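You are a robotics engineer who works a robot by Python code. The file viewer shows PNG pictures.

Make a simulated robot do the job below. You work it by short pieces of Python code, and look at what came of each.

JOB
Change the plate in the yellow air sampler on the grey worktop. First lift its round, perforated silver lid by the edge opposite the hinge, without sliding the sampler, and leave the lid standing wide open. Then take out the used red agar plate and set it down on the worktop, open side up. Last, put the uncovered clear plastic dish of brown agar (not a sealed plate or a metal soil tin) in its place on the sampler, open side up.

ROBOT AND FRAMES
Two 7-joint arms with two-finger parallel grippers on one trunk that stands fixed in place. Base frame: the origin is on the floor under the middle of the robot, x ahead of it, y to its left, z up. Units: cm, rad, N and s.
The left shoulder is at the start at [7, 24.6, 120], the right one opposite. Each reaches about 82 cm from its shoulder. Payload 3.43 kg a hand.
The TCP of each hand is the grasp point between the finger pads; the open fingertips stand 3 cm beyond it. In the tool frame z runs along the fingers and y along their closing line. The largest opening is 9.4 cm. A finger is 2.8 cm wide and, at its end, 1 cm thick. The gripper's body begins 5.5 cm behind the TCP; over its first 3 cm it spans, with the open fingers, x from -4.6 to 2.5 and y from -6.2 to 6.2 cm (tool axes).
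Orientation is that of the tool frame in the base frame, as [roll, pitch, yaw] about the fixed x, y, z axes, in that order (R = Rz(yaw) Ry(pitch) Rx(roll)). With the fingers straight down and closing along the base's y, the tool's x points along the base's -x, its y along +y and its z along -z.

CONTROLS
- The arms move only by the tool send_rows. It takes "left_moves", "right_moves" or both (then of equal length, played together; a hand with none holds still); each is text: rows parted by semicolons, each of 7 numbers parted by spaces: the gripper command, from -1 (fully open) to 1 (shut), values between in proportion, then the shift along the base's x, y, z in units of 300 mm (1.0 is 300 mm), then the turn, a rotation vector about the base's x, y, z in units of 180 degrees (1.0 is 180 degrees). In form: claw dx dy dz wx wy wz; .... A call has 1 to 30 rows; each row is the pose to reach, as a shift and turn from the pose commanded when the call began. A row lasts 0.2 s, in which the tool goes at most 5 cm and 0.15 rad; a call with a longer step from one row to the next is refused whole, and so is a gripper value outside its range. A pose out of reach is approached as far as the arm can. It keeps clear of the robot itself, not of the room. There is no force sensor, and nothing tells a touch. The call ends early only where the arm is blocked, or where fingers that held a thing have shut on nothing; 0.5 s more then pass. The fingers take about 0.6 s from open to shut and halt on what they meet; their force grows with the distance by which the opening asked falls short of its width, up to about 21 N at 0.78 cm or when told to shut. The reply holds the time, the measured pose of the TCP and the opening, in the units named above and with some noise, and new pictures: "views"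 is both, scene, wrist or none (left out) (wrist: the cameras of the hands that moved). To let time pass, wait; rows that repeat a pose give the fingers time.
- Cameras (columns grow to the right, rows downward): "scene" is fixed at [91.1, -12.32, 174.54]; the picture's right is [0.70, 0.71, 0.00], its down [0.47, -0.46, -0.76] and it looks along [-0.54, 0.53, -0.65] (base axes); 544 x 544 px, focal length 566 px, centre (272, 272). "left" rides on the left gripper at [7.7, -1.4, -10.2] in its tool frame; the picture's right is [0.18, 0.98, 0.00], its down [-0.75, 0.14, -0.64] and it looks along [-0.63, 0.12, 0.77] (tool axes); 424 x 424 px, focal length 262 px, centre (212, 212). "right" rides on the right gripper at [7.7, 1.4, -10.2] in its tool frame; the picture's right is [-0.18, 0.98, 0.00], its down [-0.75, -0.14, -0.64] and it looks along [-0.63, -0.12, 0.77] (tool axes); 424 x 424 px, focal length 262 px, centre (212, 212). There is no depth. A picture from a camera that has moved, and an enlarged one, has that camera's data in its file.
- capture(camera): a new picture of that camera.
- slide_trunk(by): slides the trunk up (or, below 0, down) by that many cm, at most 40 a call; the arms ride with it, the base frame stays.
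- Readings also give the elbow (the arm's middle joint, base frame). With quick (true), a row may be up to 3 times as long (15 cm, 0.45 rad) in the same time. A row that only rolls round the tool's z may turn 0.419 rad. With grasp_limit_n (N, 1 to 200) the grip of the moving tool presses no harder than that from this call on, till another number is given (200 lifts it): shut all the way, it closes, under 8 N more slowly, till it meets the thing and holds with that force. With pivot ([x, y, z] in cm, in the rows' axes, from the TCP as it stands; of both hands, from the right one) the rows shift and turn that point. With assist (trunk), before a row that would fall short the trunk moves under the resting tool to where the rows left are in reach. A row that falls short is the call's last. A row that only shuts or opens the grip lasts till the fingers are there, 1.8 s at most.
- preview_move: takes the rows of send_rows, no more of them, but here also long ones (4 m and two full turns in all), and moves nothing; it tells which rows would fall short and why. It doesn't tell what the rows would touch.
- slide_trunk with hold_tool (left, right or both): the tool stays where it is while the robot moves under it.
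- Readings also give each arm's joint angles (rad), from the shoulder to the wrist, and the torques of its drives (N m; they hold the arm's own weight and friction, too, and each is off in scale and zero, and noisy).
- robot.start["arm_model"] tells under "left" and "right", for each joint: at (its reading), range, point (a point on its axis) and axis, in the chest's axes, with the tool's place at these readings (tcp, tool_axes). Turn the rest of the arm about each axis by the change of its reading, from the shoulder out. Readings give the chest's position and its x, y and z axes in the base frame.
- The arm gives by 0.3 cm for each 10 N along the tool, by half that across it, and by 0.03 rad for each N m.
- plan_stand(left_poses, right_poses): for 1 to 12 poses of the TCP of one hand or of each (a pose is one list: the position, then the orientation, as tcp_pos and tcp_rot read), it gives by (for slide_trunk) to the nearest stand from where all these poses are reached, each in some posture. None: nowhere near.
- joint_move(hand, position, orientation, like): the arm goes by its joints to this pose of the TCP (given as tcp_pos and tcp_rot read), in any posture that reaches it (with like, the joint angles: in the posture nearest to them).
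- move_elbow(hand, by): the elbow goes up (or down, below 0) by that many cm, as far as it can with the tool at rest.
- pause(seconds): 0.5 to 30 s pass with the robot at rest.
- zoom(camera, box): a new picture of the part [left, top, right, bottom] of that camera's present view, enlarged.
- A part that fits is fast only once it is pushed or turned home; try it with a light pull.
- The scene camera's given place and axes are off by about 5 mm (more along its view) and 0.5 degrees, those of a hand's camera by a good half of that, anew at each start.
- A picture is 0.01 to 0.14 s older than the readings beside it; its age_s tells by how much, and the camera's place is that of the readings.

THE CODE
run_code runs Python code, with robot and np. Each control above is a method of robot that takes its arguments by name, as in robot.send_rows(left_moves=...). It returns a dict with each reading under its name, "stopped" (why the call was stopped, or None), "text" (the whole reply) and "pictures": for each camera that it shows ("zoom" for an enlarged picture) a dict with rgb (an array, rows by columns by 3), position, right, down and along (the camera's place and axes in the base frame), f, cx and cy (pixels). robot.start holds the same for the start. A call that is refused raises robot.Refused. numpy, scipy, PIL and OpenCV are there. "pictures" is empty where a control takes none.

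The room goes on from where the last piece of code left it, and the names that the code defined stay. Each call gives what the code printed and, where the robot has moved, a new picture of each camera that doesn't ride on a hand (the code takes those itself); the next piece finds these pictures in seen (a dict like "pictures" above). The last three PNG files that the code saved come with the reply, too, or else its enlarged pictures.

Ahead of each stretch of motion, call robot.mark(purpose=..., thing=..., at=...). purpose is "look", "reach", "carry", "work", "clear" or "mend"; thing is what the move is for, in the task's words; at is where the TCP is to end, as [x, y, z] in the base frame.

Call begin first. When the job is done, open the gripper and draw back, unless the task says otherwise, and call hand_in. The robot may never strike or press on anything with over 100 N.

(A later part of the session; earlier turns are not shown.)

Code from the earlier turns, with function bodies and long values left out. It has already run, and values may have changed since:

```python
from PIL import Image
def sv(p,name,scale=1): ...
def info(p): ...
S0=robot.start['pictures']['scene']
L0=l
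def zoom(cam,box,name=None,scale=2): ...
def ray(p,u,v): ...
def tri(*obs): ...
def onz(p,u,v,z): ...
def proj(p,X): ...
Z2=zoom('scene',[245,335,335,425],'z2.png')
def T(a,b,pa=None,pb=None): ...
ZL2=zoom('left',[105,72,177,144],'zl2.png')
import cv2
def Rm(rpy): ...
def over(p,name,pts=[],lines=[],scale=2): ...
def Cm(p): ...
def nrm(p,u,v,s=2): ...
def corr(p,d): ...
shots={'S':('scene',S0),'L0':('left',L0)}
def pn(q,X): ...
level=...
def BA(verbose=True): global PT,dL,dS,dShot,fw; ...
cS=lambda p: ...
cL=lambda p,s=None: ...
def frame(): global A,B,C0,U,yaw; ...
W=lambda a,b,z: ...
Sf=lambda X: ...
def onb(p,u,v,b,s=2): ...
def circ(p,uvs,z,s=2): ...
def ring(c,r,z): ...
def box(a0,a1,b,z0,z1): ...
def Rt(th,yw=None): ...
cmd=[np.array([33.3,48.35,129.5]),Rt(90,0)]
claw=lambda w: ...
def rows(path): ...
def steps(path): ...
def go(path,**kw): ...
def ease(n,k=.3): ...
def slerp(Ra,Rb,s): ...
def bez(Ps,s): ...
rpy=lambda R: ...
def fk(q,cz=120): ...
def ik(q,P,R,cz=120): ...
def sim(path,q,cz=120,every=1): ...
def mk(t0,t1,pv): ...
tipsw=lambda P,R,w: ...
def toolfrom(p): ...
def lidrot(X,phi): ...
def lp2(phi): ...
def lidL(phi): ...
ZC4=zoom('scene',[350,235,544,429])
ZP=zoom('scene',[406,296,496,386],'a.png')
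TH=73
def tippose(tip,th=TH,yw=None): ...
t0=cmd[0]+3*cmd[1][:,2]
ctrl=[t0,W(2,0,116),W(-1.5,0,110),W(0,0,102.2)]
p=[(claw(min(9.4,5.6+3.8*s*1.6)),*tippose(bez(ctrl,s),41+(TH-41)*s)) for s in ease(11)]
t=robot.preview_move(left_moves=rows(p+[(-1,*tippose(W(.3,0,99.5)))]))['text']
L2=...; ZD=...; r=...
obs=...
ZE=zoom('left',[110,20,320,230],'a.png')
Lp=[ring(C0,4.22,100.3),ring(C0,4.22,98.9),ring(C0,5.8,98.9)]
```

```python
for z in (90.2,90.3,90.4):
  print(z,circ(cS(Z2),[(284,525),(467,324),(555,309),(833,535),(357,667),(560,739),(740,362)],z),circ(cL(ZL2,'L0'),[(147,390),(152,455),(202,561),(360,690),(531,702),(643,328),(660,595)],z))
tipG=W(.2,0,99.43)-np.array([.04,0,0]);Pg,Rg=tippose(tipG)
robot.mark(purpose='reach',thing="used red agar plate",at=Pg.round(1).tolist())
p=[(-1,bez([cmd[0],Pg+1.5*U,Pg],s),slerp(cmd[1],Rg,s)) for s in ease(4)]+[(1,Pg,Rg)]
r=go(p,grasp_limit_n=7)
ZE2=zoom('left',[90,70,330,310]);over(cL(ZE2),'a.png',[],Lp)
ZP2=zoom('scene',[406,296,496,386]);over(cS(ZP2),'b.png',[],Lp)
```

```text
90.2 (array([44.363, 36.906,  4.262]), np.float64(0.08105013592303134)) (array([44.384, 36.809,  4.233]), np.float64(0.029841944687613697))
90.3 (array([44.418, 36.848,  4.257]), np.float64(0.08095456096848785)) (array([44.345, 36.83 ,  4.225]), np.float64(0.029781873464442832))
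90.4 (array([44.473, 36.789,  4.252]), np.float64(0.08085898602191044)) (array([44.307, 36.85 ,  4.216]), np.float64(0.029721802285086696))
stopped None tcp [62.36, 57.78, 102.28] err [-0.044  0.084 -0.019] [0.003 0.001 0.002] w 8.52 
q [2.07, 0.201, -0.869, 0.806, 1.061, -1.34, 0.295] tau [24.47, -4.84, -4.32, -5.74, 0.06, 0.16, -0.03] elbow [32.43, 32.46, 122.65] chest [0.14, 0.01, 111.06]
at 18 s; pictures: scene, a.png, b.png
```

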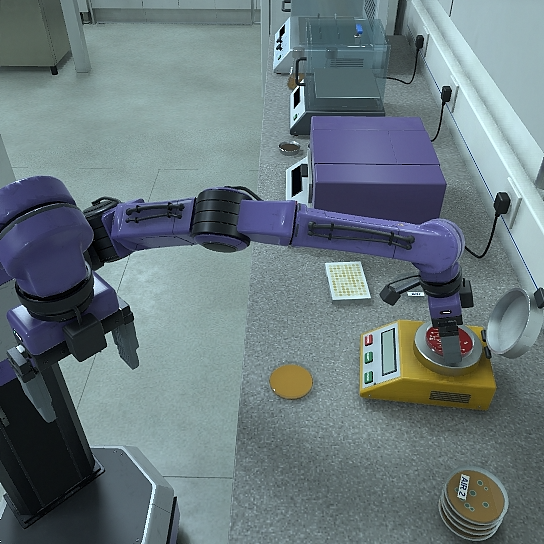

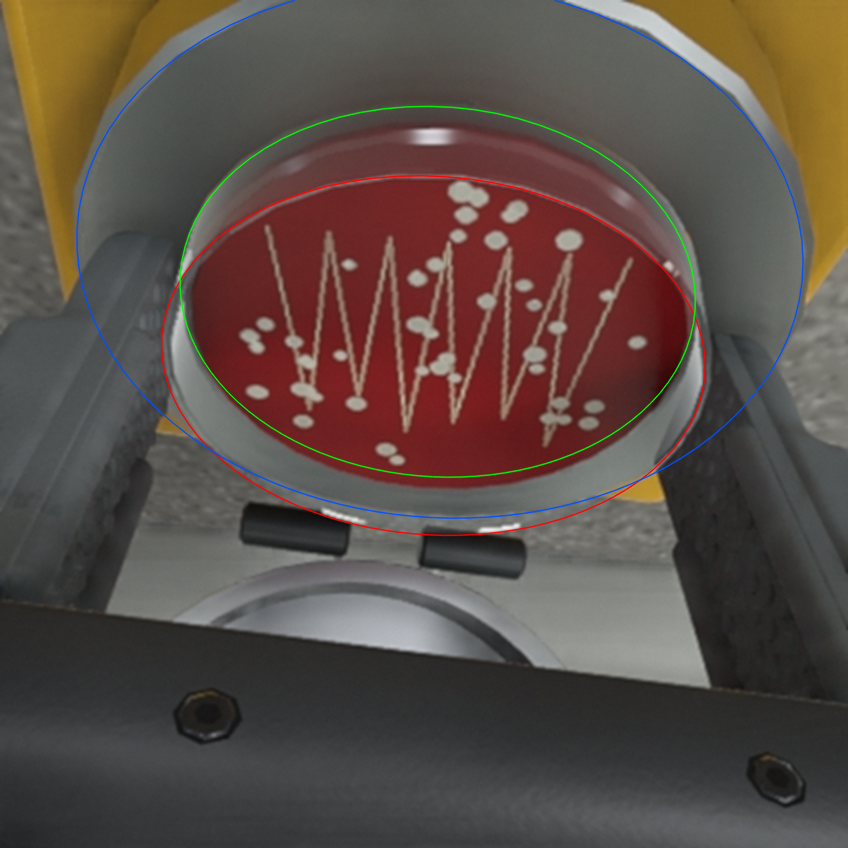

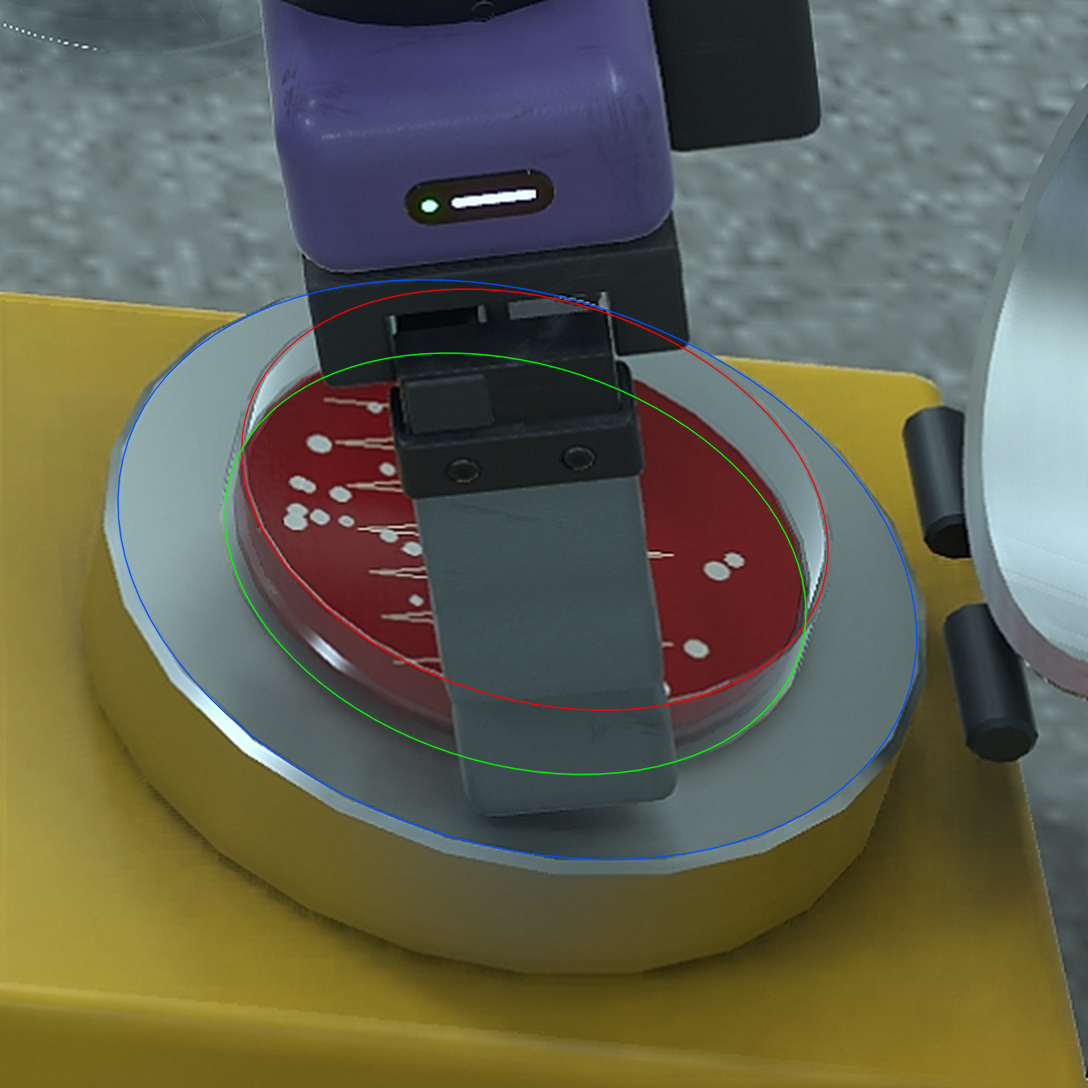

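```python
tipR=np.array([56.5,30,89.42]);y0=np.degrees(yaw);y1=20
ctrl=[tipG,tipG+7*U,W(-2,-2,108),tipR+np.array([1,3,19]),tipR+9*U,tipR]
def arcs(ctrl,n,k=.3):
    t=np.linspace(0,1,400);P=np.array([bez(ctrl,x) for x in t]);L=np.r_[0,np.cumsum(np.linalg.norm(np.diff(P,axis=0),axis=1))]
    return np.interp(ease(n,k),L/L[-1],t)
sm=lambda s:s*s*(3-2*s)
ss=arcs(ctrl,20,.35)
p=[(1,*tippose(bez(ctrl,s),TH,y0+(y1-y0)*sm(s))) for s in ss];print(steps(p))
print(np.array([Sf(bez(ctrl,s)) for s in ss]).round(1))
DB=np.array([44.38,36.84,0]);a1=Rt(0,y1)[:,2];tipB=DB+.2*a1+89.44*U
c2=[tipR,tipR+7*U,tipB+8*U,tipB+2.5*U]
p2=[(-1,*tippose(bez(c2,s),TH,y1)) for s in arcs(c2,8)]+[(-1,*tippose(tipB,TH,y1))]
t=robot.preview_move(left_moves=rows(p+p2))['text'];print(t)
sim(p+p2,r['left_joint angles'],111,3)
if 'every row' in t:
    robot.mark(purpose='carry',thing="used red agar plate",at=p[-1][1].round(1).tolist())
    r=go(p)
    Lr=[ring(tipR-.2*a1,4.2,90.28),ring(tipR-.2*a1,4.2,88.88)]
    ZE3=zoom('left',[90,70,330,310]);over(cL(ZE3),'a.png',[],Lr)
    ZP3=zoom('scene',[245,360,365,480]);over(cS(ZP3),'b.png',[],Lr)
```

```text
(np.float64(3.233245609574493), 0.03291783079421639)
[[  0.2   0.   99.7]
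 [  0.1   0.  100.4]
 [  0.   -0.1 101.5]
 [ -0.4  -0.5 103. ]
 [ -1.5  -1.4 104.5]
 [ -3.3  -2.8 105.6]
 [ -5.6  -4.7 106. ]
 [ -8.2  -6.7 106. ]
 [-10.7  -8.7 105.6]
 [-13.2 -10.6 104.9]
 [-15.6 -12.5 103.7]
 [-17.8 -14.2 102. ]
 [-19.8 -15.7  99.9]
 [-21.2 -16.8  97.5]
 [-22.  -17.4  95.1]
 [-22.4 -17.7  93.1]
 [-22.6 -17.8  91.5]
 [-22.7 -17.8  90.3]
 [-22.7 -17.8  89.7]
 [-22.7 -17.8  89.4]]
every row is in reach
1 [ 2.07  0.2  -0.87  0.8   1.06 -1.35  0.3 ] 0.0 elbow [ 32.  33. 123.] wr [ 58.  54. 121.] 59.8
4 [ 2.12  0.2  -0.87  0.78  1.06 -1.42  0.33] 0.0 elbow [ 32.  32. 124.] wr [ 58.  54. 124.] 60.0
7 [ 2.29 -0.02 -0.86  1.09  1.06 -1.37  0.23] 0.0 elbow [ 30.  26. 129.] wr [ 56.  47. 127.] 56.5
10 [ 2.43 -0.28 -0.78  1.44  1.09 -1.24  0.1 ] 0.0 elbow [ 27.  19. 131.] wr [ 54.  39. 126.] 50.9
13 [ 2.55 -0.4  -0.54  1.69  1.01 -1.02  0.03] 0.0 elbow [ 24.  15. 132.] wr [ 51.  31. 121.] 46.0
16 [ 2.51 -0.4  -0.4   1.79  0.98 -0.79 -0.06] 0.0 elbow [ 25.  14. 131.] wr [ 51.  28. 114.] 43.8
19 [ 2.45 -0.38 -0.37  1.8   1.   -0.69 -0.13] 0.0 elbow [ 26.  15. 130.] wr [ 50.  28. 111.] 43.6
22 [ 2.51 -0.39 -0.39  1.83  0.99 -0.74 -0.11] 0.0 elbow [ 25.  15. 131.] wr [ 50.  28. 113.] 43.0
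25 [ 2.75 -0.35 -0.43  2.1   0.97 -0.72 -0.3 ] 0.0 elbow [ 20.  16. 135.] wr [ 42.  33. 116.] 36.5
28 [ 2.75 -0.24 -0.43  2.23  0.98 -0.55 -0.52] 0.0 elbow [ 20.  19. 136.] wr [ 39.  35. 113.] 33.2
29 [ 2.7  -0.18 -0.4   2.23  1.   -0.45 -0.6 ] 0.0 elbow [ 22.  20. 136.] wr [ 39.  35. 110.] 33.1
stopped None tcp [55.84, 29.65, 92.23] err [ 0.164 -0.05  -0.059] [-0.001 -0.003  0.002] w 8.52 
q [2.506, -0.192, -0.22, 1.798, 0.564, -0.56, 0.117] tau [20.66, 1.12, -2.99, -5.52, -0.01, 0.39, -0.08] elbow [26.18, 19.91, 132.39] chest [0.16, 0.02, 111.08]
at 22 s; pictures: scene, a.png, b.png
```

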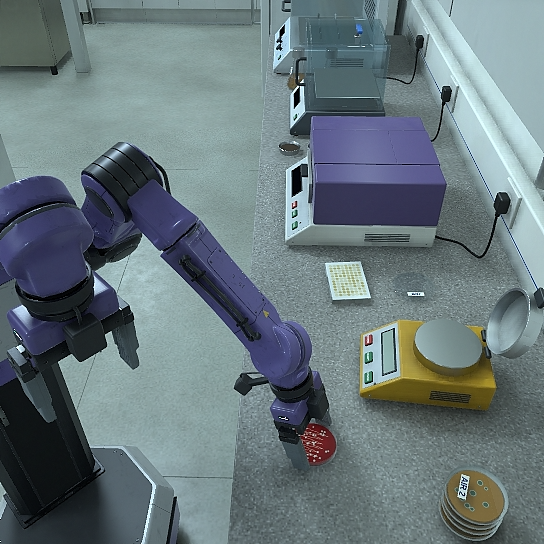

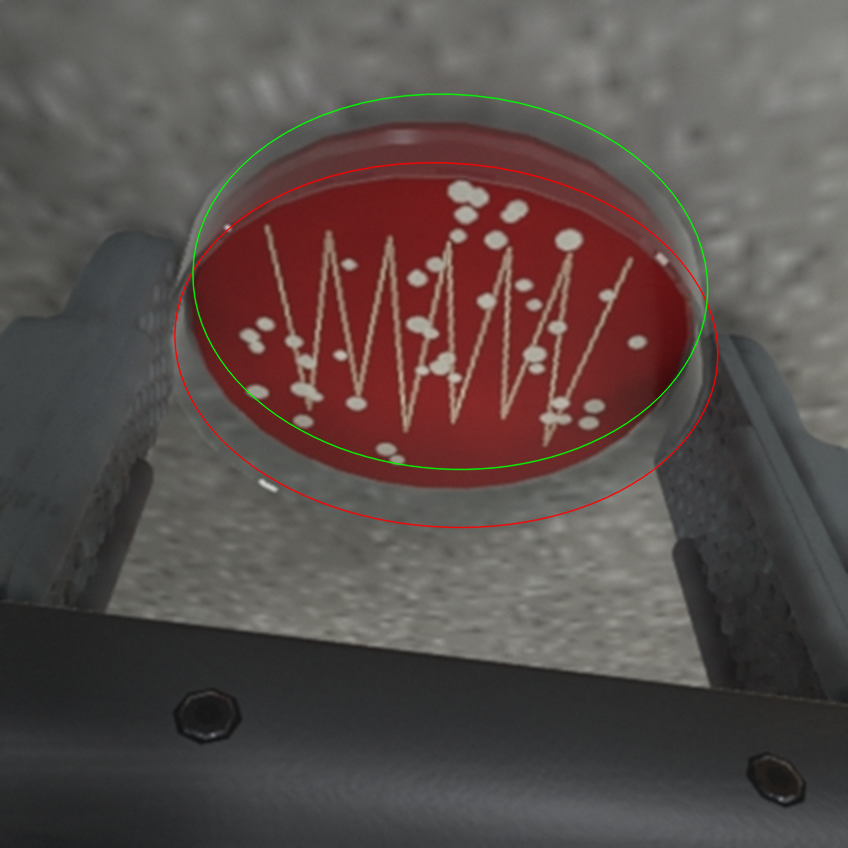

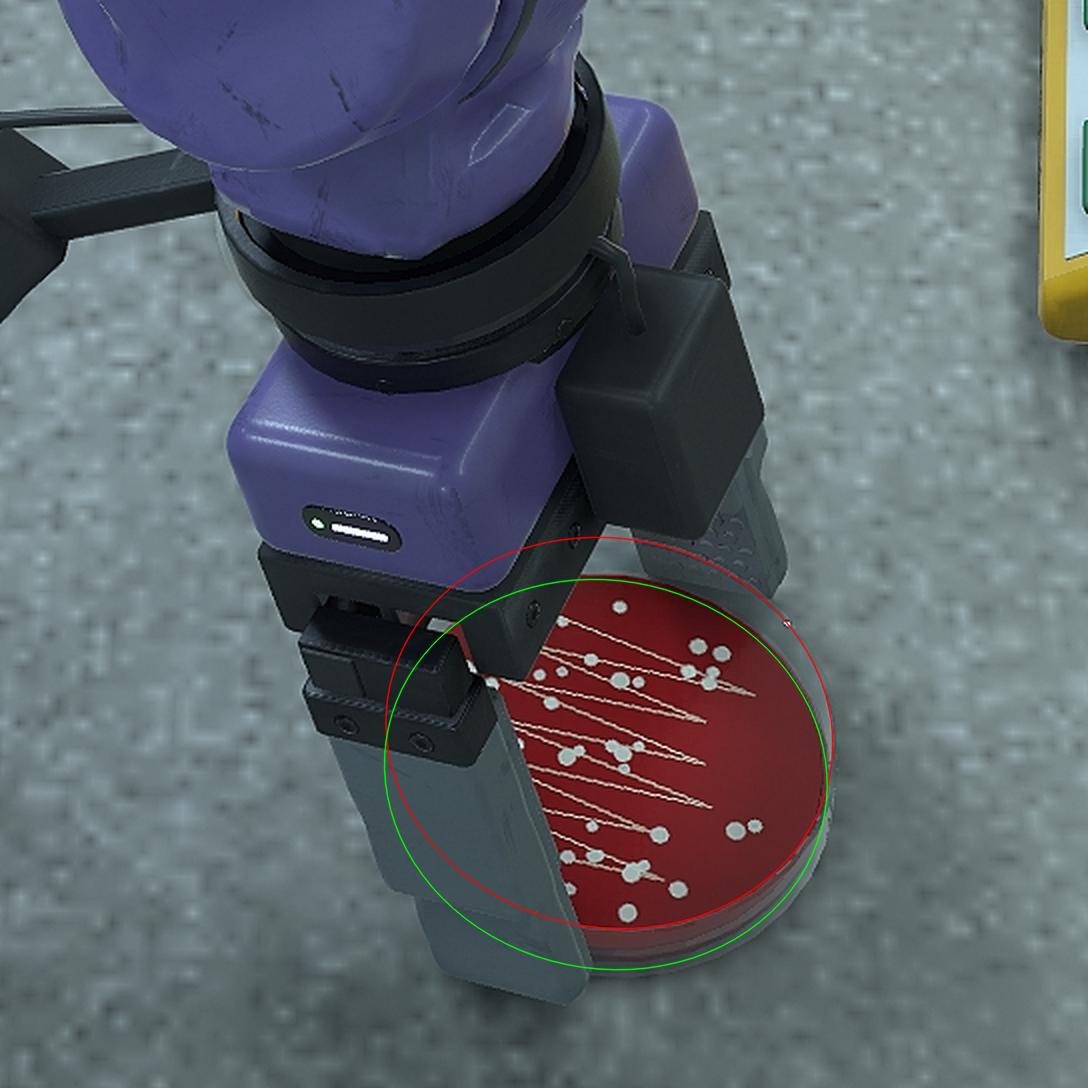

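```python
from scipy.ndimage import gaussian_filter,map_coordinates
def patch(p,c,z,h=2.5,n=100):
    g=np.linspace(-h,h,n);X=np.stack(np.meshgrid(c[0]+g,c[1]+g,[z]),-1).reshape(-1,3);u=proj(p,X)-.5
    I=map_coordinates(p['rgb'].astype(float).mean(2),[u[:,1],u[:,0]],order=1).reshape(n,n)
    I=gaussian_filter(I,2)-gaussian_filter(I,10);return ((I-I.mean())/I.std()).astype(np.float32)
def plane(pa,pb,c,z=88.9):
    a=patch(pa,c,z);b=patch(pb,c,z);m=cv2.matchTemplate(a,b[14:-14,14:-14],cv2.TM_CCOEFF_NORMED);j,i=np.unravel_index(m.argmax(),m.shape)
    Xb=np.array([c[0],c[1],z]);Xa=Xb+np.array([i-14,j-14,0])*5/99
    return round(float(m.max()),2),tri((pa,*proj(pa,Xa)),(pb,*proj(pb,Xb)))
Lc=cL(robot.capture(camera='left')['pictures']['left']);ZS=cS(zoom('scene',[240,385,390,535]))
b1=np.cross(U,a1)
for da,db in ((-6,-6),(-5,-9),(10,0),(-7.5,-3)): print(plane(ZS,Lc,tipR+da*a1+db*b1))
for c in ((41,43),(49,42),(39,33)): print(plane(cS(Z2),cL(L0,'L0'),c))
```

```text
(0.38, (array([52.89, 22.26, 88.89]), [0.06, 0.06]))
(0.27, (array([54.57, 19.49, 88.94]), [0.45, 0.45]))
(0.96, (array([66.  , 33.5 , 88.86]), [0.04, 0.04]))
(0.16, (array([50.43, 24.58, 88.97]), [0.04, 0.04]))
(0.95, (array([41.02, 42.99, 88.84]), [0.0, 0.0]))
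(0.35, (array([49.  , 41.98, 88.88]), [0.02, 0.02]))
(0.48, (array([39.02, 32.98, 88.84]), [0.0, 0.0]))
at 22 s; pictures: 064_zoom.png
```

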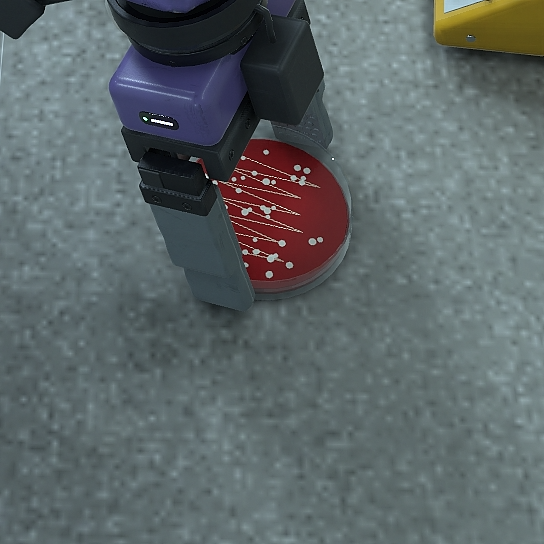

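```python
tipB=DB+.2*a1+89.43*U-np.array([.08,-.04,0])
c2=[tipR,tipR+4*U,tipR+7*U,tipB+8*U,tipB+2.5*U]
ss=arcs(c2,10,.4);p2=[(-1,*tippose(bez(c2,s),TH,y1)) for s in ss];print(steps(p2));print(np.array([bez(c2,s)-tipR for s in ss]).round(2))
t=robot.preview_move(left_moves=rows(p2+[(-1,*tippose(tipB,TH,y1))]))['text'];print(t)
if 'every row' in t:
    robot.mark(purpose='clear',thing="used red agar plate",at=cmd[0].round(1).tolist())
    r=go([(-1,cmd[0],cmd[1])])
    if r['left_gripper_width']>9.2:
        robot.mark(purpose='reach',thing="uncovered dish of brown agar",at=tippose(tipB,TH,y1)[0].round(1).tolist())
        r=go(p2)
        Lb=[ring(DB,4.2,90.26),ring(DB,4.2,88.86)]
        ZE4=zoom('left',[90,30,330,270]);over(cL(ZE4),'a.png',[],Lb)
        ZP4=zoom('scene',[240,345,365,470]);over(cS(ZP4),'b.png',[],Lb+Lr)
```

```text
(np.float64(3.2142725857108805), 0.0)
[[ -0.     0.     0.4 ]
 [ -0.05   0.03   1.61]
 [ -0.59   0.34   3.51]
 [ -2.45   1.42   5.26]
 [ -5.14   2.97   6.07]
 [ -7.92   4.58   6.04]
 [-10.26   5.93   5.27]
 [-11.6    6.71   4.02]
 [-11.99   6.93   2.91]
 [-12.01   6.95   2.51]]
every row is in reach
stopped None tcp [55.87, 29.66, 92.2] err [ 0.194 -0.04  -0.089] [-0.001 -0.003  0.002] w 9.41 
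q [2.505, -0.19, -0.22, 1.796, 0.564, -0.562, 0.117] tau [20.63, 0.93, -2.78, -5.1, 0.02, 0.18, -0.05] elbow [26.53, 19.79, 132.25] chest [0.15, 0.01, 111.08]
stopped None tcp [43.69, 36.66, 94.99] err [0.026 0.012 0.191] [-0.001 -0.003  0.002] w 9.41 
q [2.843, -0.03, -0.342, 2.227, 0.433, -0.415, -0.136] tau [13.84, -2.57, -0.87, -5.13, 0.03, 0.36, -0.07] elbow [18.36, 24.58, 137.68] chest [0.14, 0.01, 111.08]
at 25 s; pictures: scene, a.png, b.png
```

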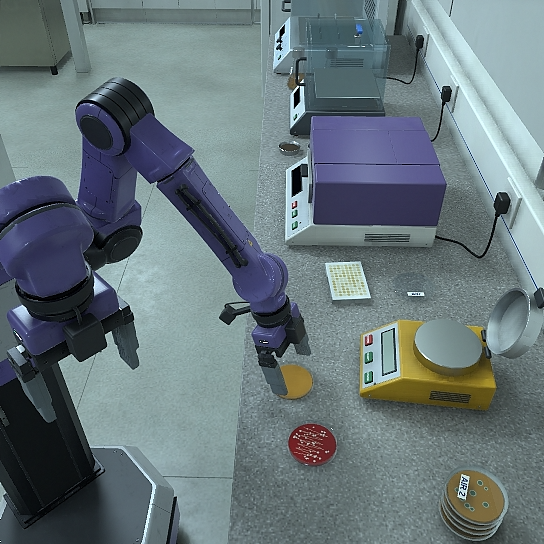

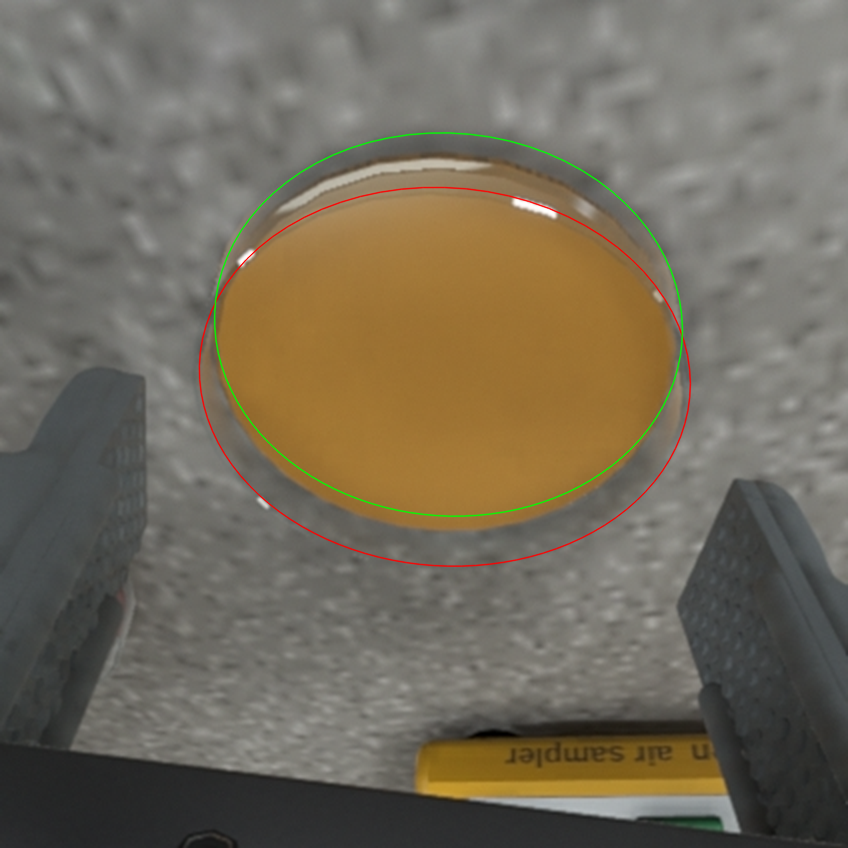

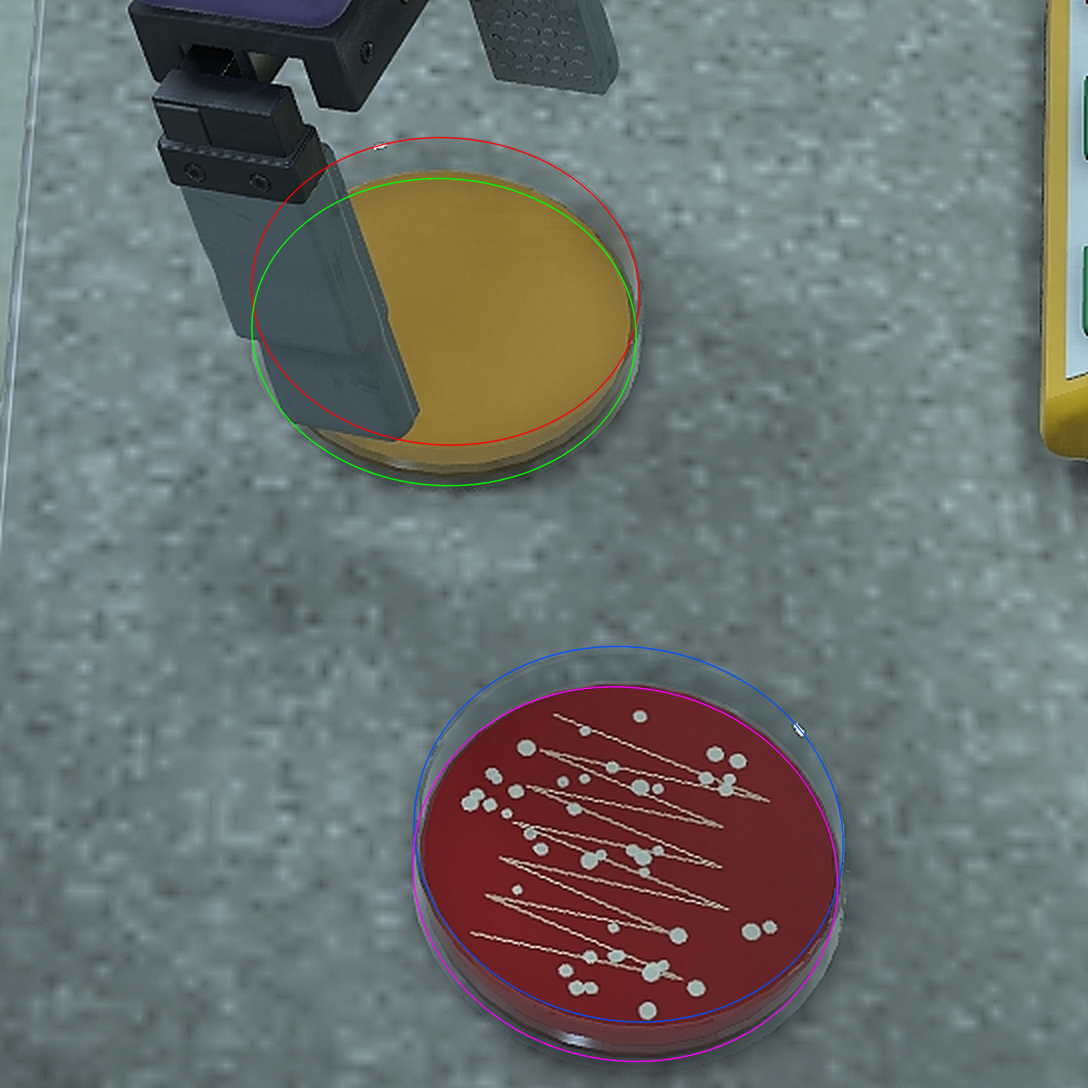

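```python
tipB=tipB+np.array([.03,-.04,-.03]);Pb,Rb=tippose(tipB,TH,y1)
robot.mark(purpose='reach',thing="uncovered dish of brown agar",at=Pb.round(1).tolist())
p=[(-1,bez([cmd[0],Pb],s),Rb) for s in ease(4)]+[(1,Pb,Rb)]
r=go(p,grasp_limit_n=7)
ZE5=zoom('left',[90,70,330,310])
# overlay: where the red plate sat in the hand
over(dict(cL(ZE2),rgb=ZE5['rgb']),'a.png',[],Lp[:2])
ZP5=zoom('scene',[245,335,335,425]);over(cS(ZP5),'b.png',[],Lb)
ZP6=zoom('scene',[406,296,496,386]);over(cS(ZP6),'c.png',[],Lp[1:])
ctrl=[tipB,tipB+10*U,tipB+np.array([2,2,20]),W(-3,0,108),tipG+7*U,tipG]
ss=arcs(ctrl,20,.35)
p3=[(1,*tippose(bez(ctrl,s),TH,y1+(y0-y1)*sm(s))) for s in ss];print(steps(p3))
print(np.array([Sf(bez(ctrl,s)) for s in ss]).round(1))
print(robot.preview_move(left_moves=rows(p3))['text'])
```

```text
stopped None tcp [43.61, 36.56, 92.27] err [-0.084 -0.048  0.001] [-0.001 -0.002  0.   ] w 8.56 
q [2.777, 0.01, -0.325, 2.231, 0.415, -0.321, -0.173] tau [14.57, -2.77, -0.86, -4.4, 0.0, 0.28, -0.07] elbow [19.6, 25.88, 136.84] chest [0.14, 0.01, 111.08]
(np.float64(3.2489417036808166), 0.033597721235073166)
[[-27.7  -4.9  89.6]
 [-27.7  -4.9  90.3]
 [-27.6  -4.9  91.5]
 [-27.5  -4.9  93.1]
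 [-27.1  -4.8  95.2]
 [-26.2  -4.7  97.6]
 [-24.6  -4.4 100.1]
 [-22.4  -4.  102.4]
 [-19.6  -3.5 104.1]
 [-16.7  -2.9 105.3]
 [-13.5  -2.3 106.1]
 [-10.3  -1.7 106.4]
 [ -7.1  -1.1 106.3]
 [ -4.2  -0.6 105.7]
 [ -2.   -0.3 104.6]
 [ -0.6  -0.1 103. ]
 [ -0.    0.  101.5]
 [  0.1   0.  100.4]
 [  0.2   0.   99.7]
 [  0.2   0.   99.4]]
every row is in reach
at 27 s; pictures: scene, a.png, b.png, c.png
```

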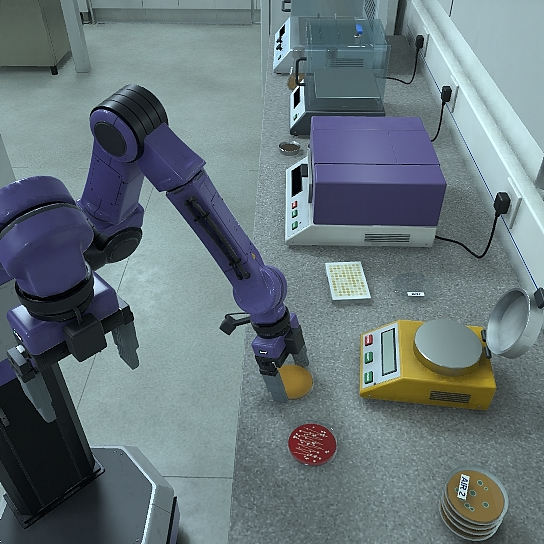

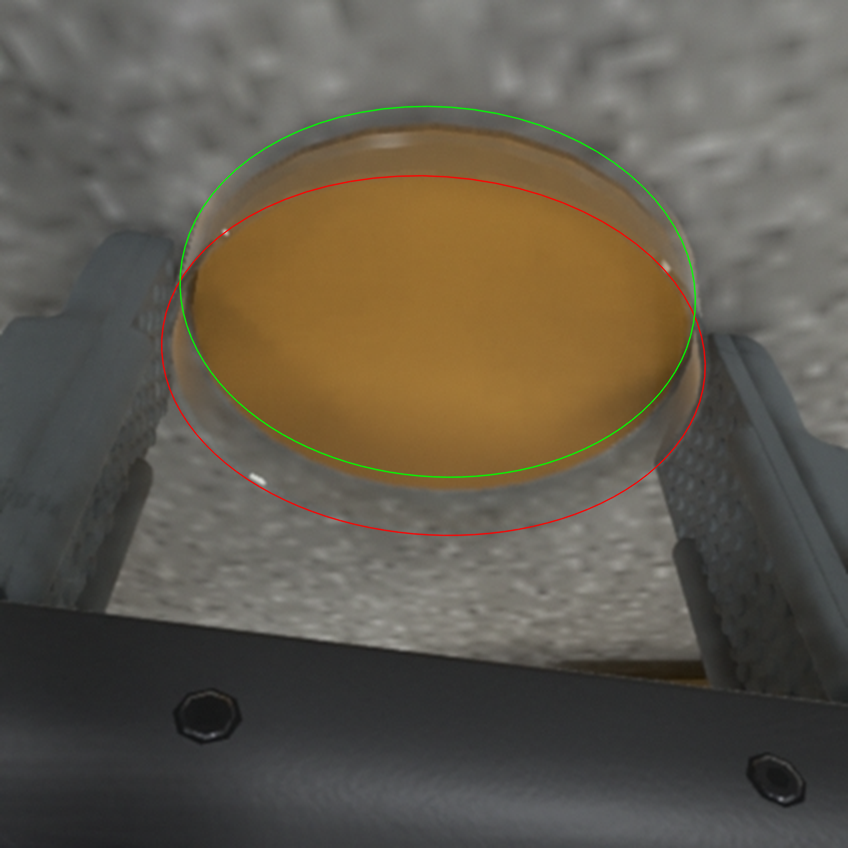

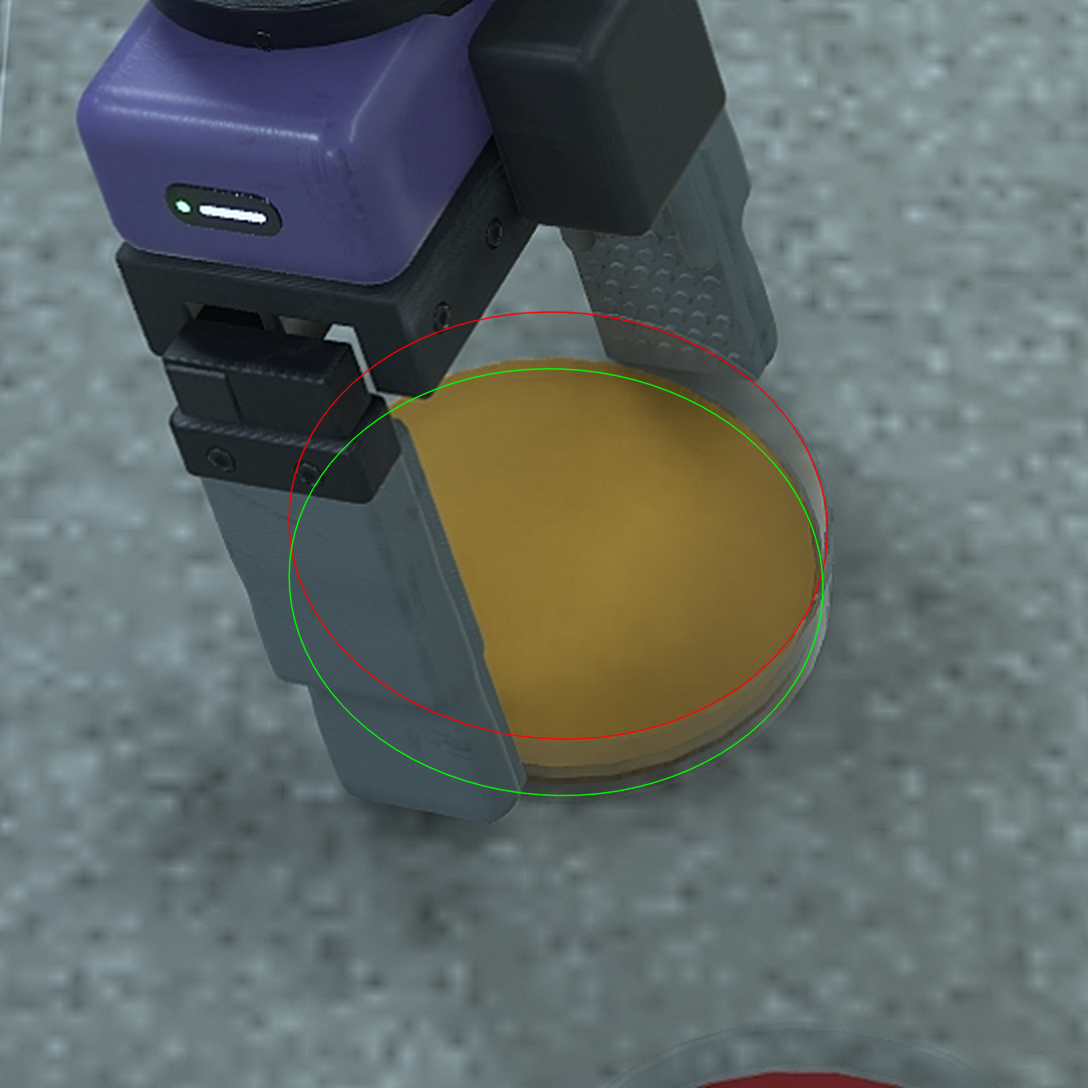

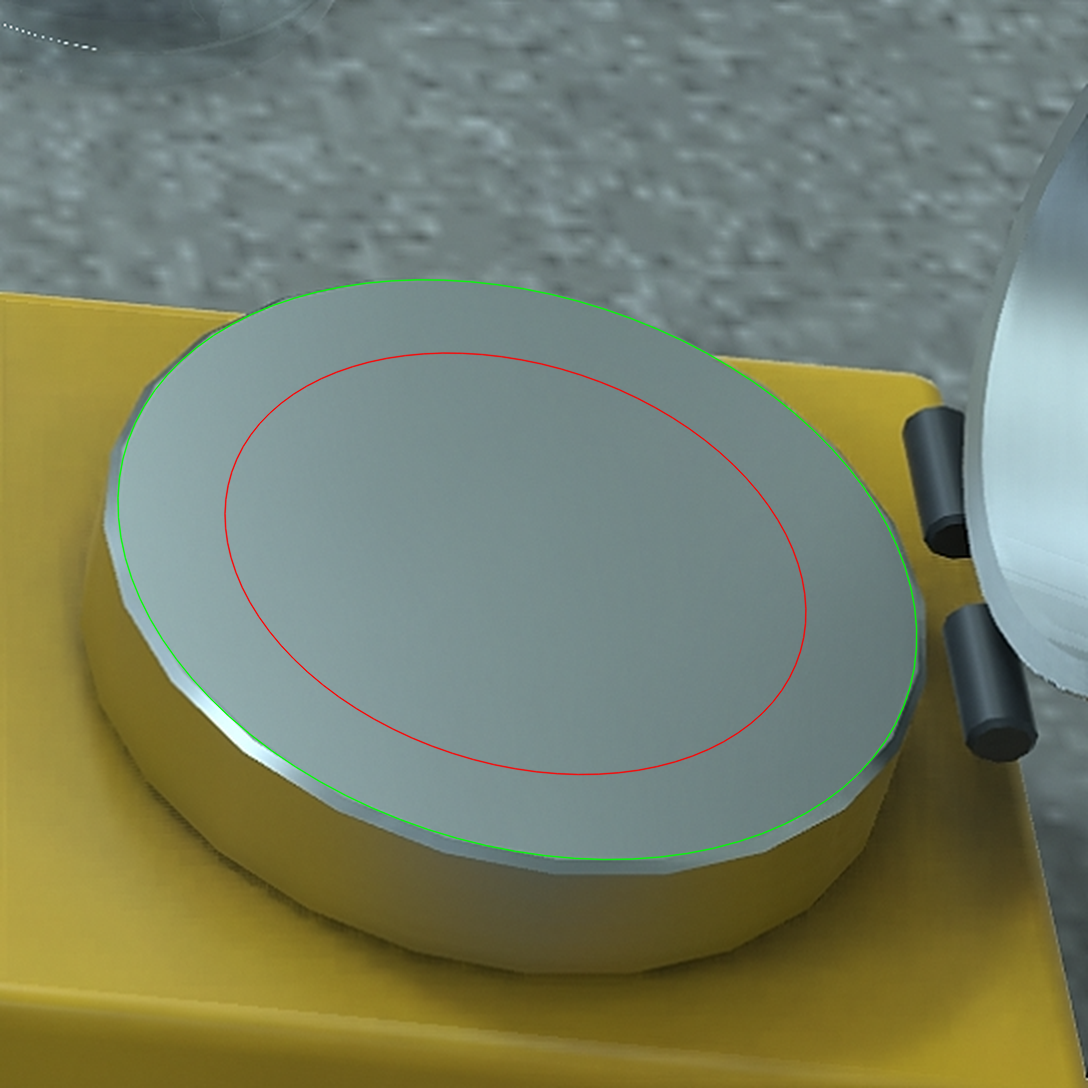

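```python
ctrl[-1]=tipG-.04*U
ss=arcs(ctrl,20,.35)
p3=[(1,*tippose(bez(ctrl,s),TH,y1+(y0-y1)*sm(s))) for s in ss]
robot.mark(purpose='carry',thing="uncovered dish of brown agar",at=p3[-1][1].round(1).tolist())
r=go(p3)
ZE6=zoom('left',[90,70,330,310]);over(dict(cL(ZE2),rgb=ZE6['rgb']),'a.png',[],Lp)
ZP7=zoom('scene',[406,296,496,386]);over(cS(ZP7),'b.png',[],Lp)
```

```text
stopped None tcp [62.5, 57.71, 102.34] err [0.096 0.014 0.081] [-0.001  0.004 -0.004] w 8.54 
q [2.176, 0.335, -0.518, 0.787, 0.583, -1.276, 0.428] tau [24.47, -6.78, -1.46, -6.34, -0.05, 0.25, -0.09] elbow [30.3, 35.38, 124.41] chest [0.14, 0.02, 111.05]
at 32 s; pictures: scene, a.png, b.png
```

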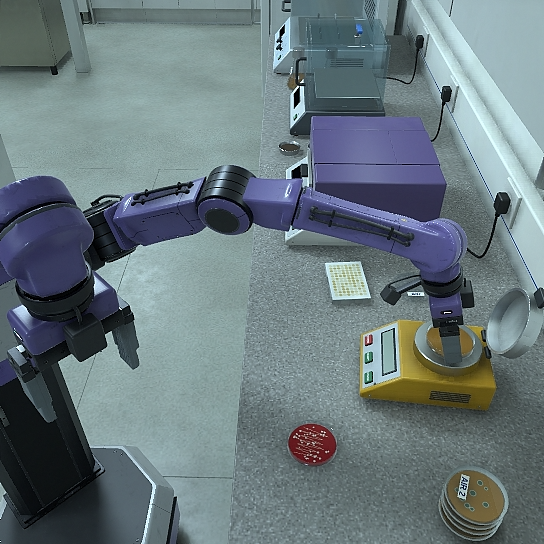

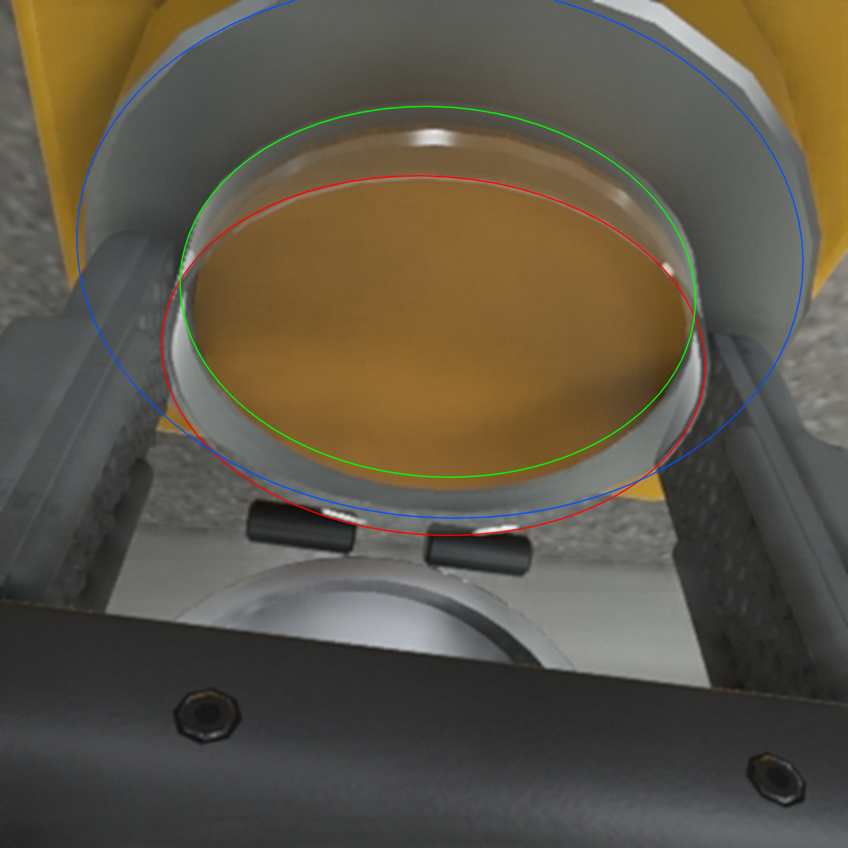

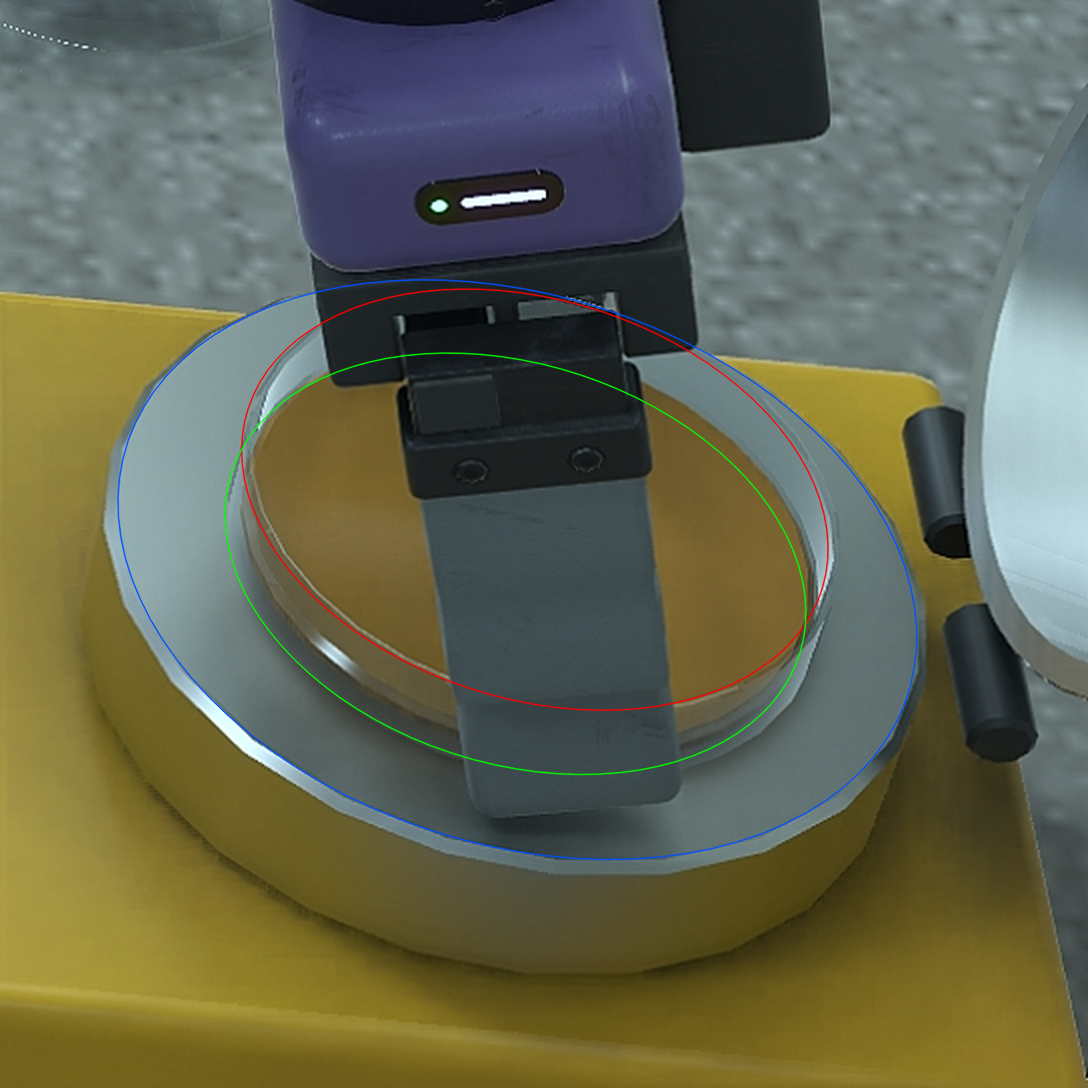

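```python
t0=ctrl[-1];c4=[t0,t0+5*U,W(-3,0,110),W(-14,0,115)]
p4=[(-1,*tippose(bez(c4,s),TH,y0)) for s in arcs(c4,10,.4)];print(steps(p4))
t=robot.preview_move(left_moves=rows(p4))['text'];print(t)
if 'every row' in t:
    robot.mark(purpose='clear',thing="uncovered dish of brown agar",at=p4[-1][1].round(1).tolist())
    r=go([(-1,cmd[0],cmd[1])]+p4,views='wrist')
    sv(r['pictures']['left'],'a.png',2)
    ZF=zoom('scene',[350,235,544,429]);over(cS(ZF),'b.png',[],lidL(110)+Lp[:1])
    S9=robot.capture(camera='scene')['pictures']['scene']
    Image.fromarray(np.hstack([S0['rgb'],S9['rgb']])).save('c.png')
```

```text
(np.float64(3.712610032663877), 0.0)
every row is in reach
stopped None tcp [51.44, 48.84, 118.05] err [0.056 0.05  0.181] [-0.001  0.002 -0.003] w 9.4 
q [2.784, 0.003, -0.618, 1.398, 0.565, -1.363, 0.456] tau [18.0, -7.27, -2.1, -6.78, 0.01, 0.13, -0.07] elbow [19.38, 26.02, 137.25] chest [0.15, 0.03, 111.07]
at 35 s; pictures: scene, a.png, b.png, c.png
```

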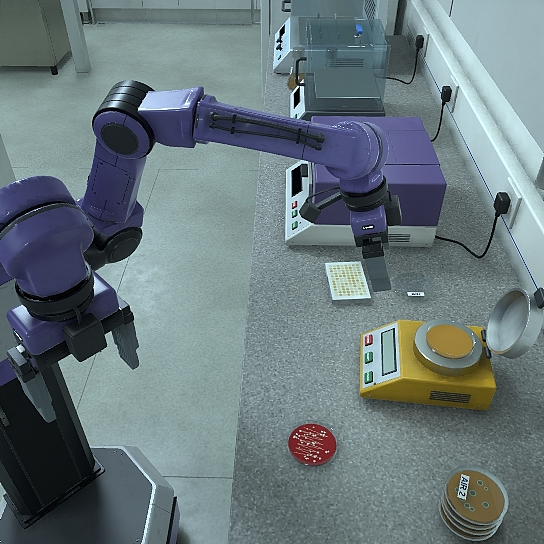

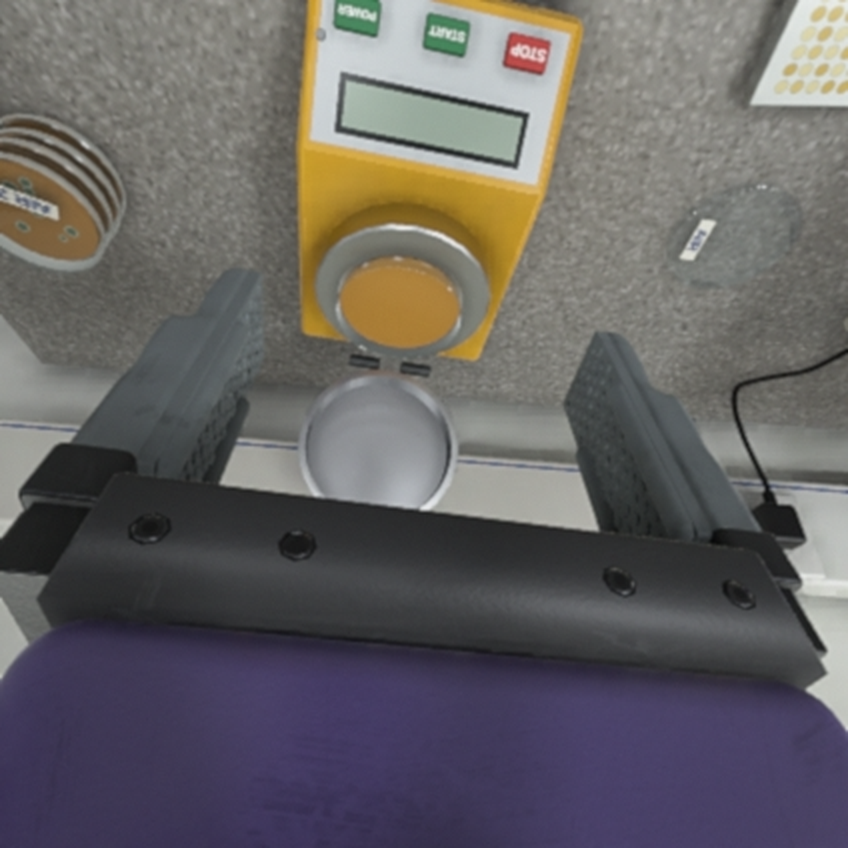

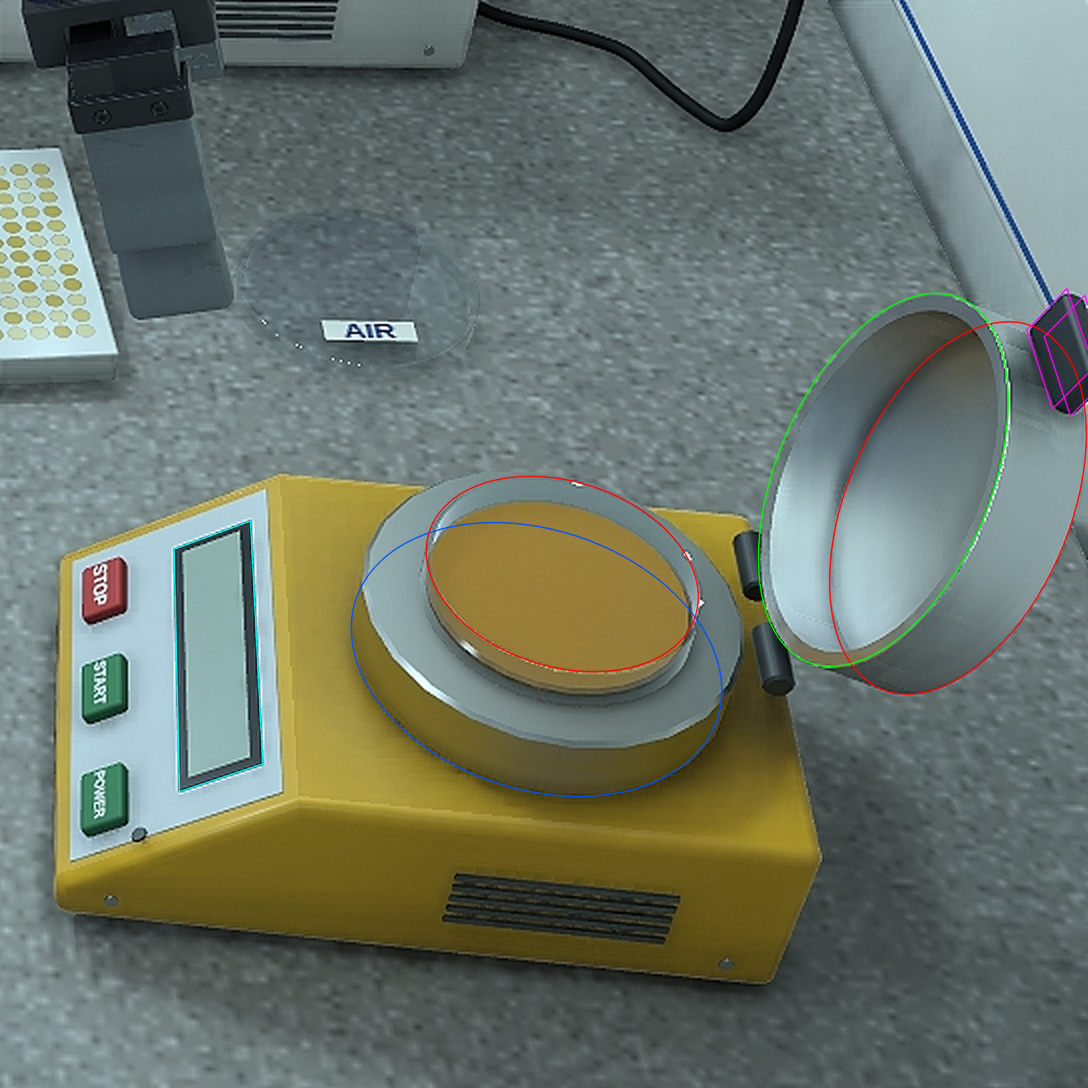

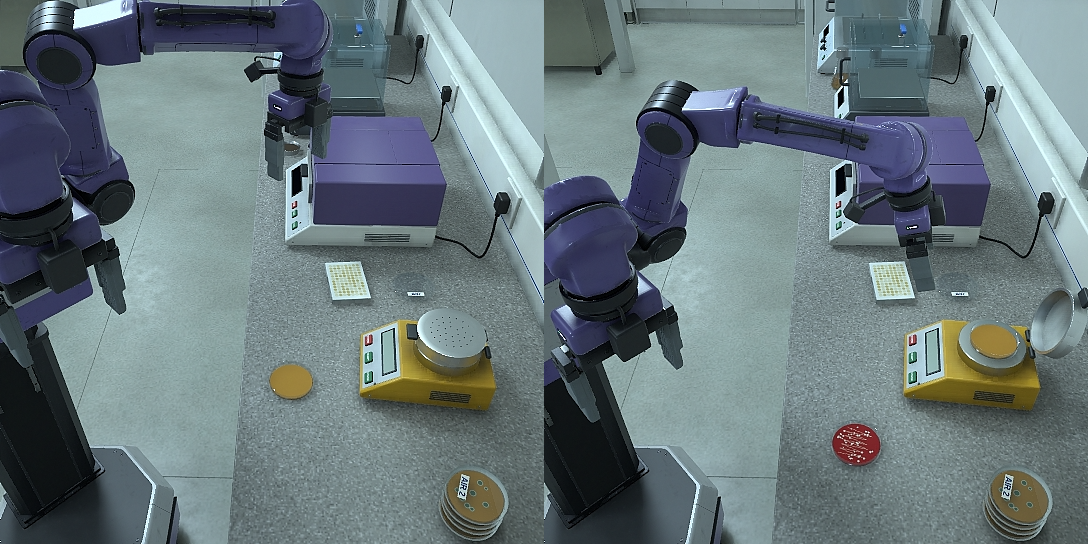

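Request:
hand_in()

```text
Handed in.
```

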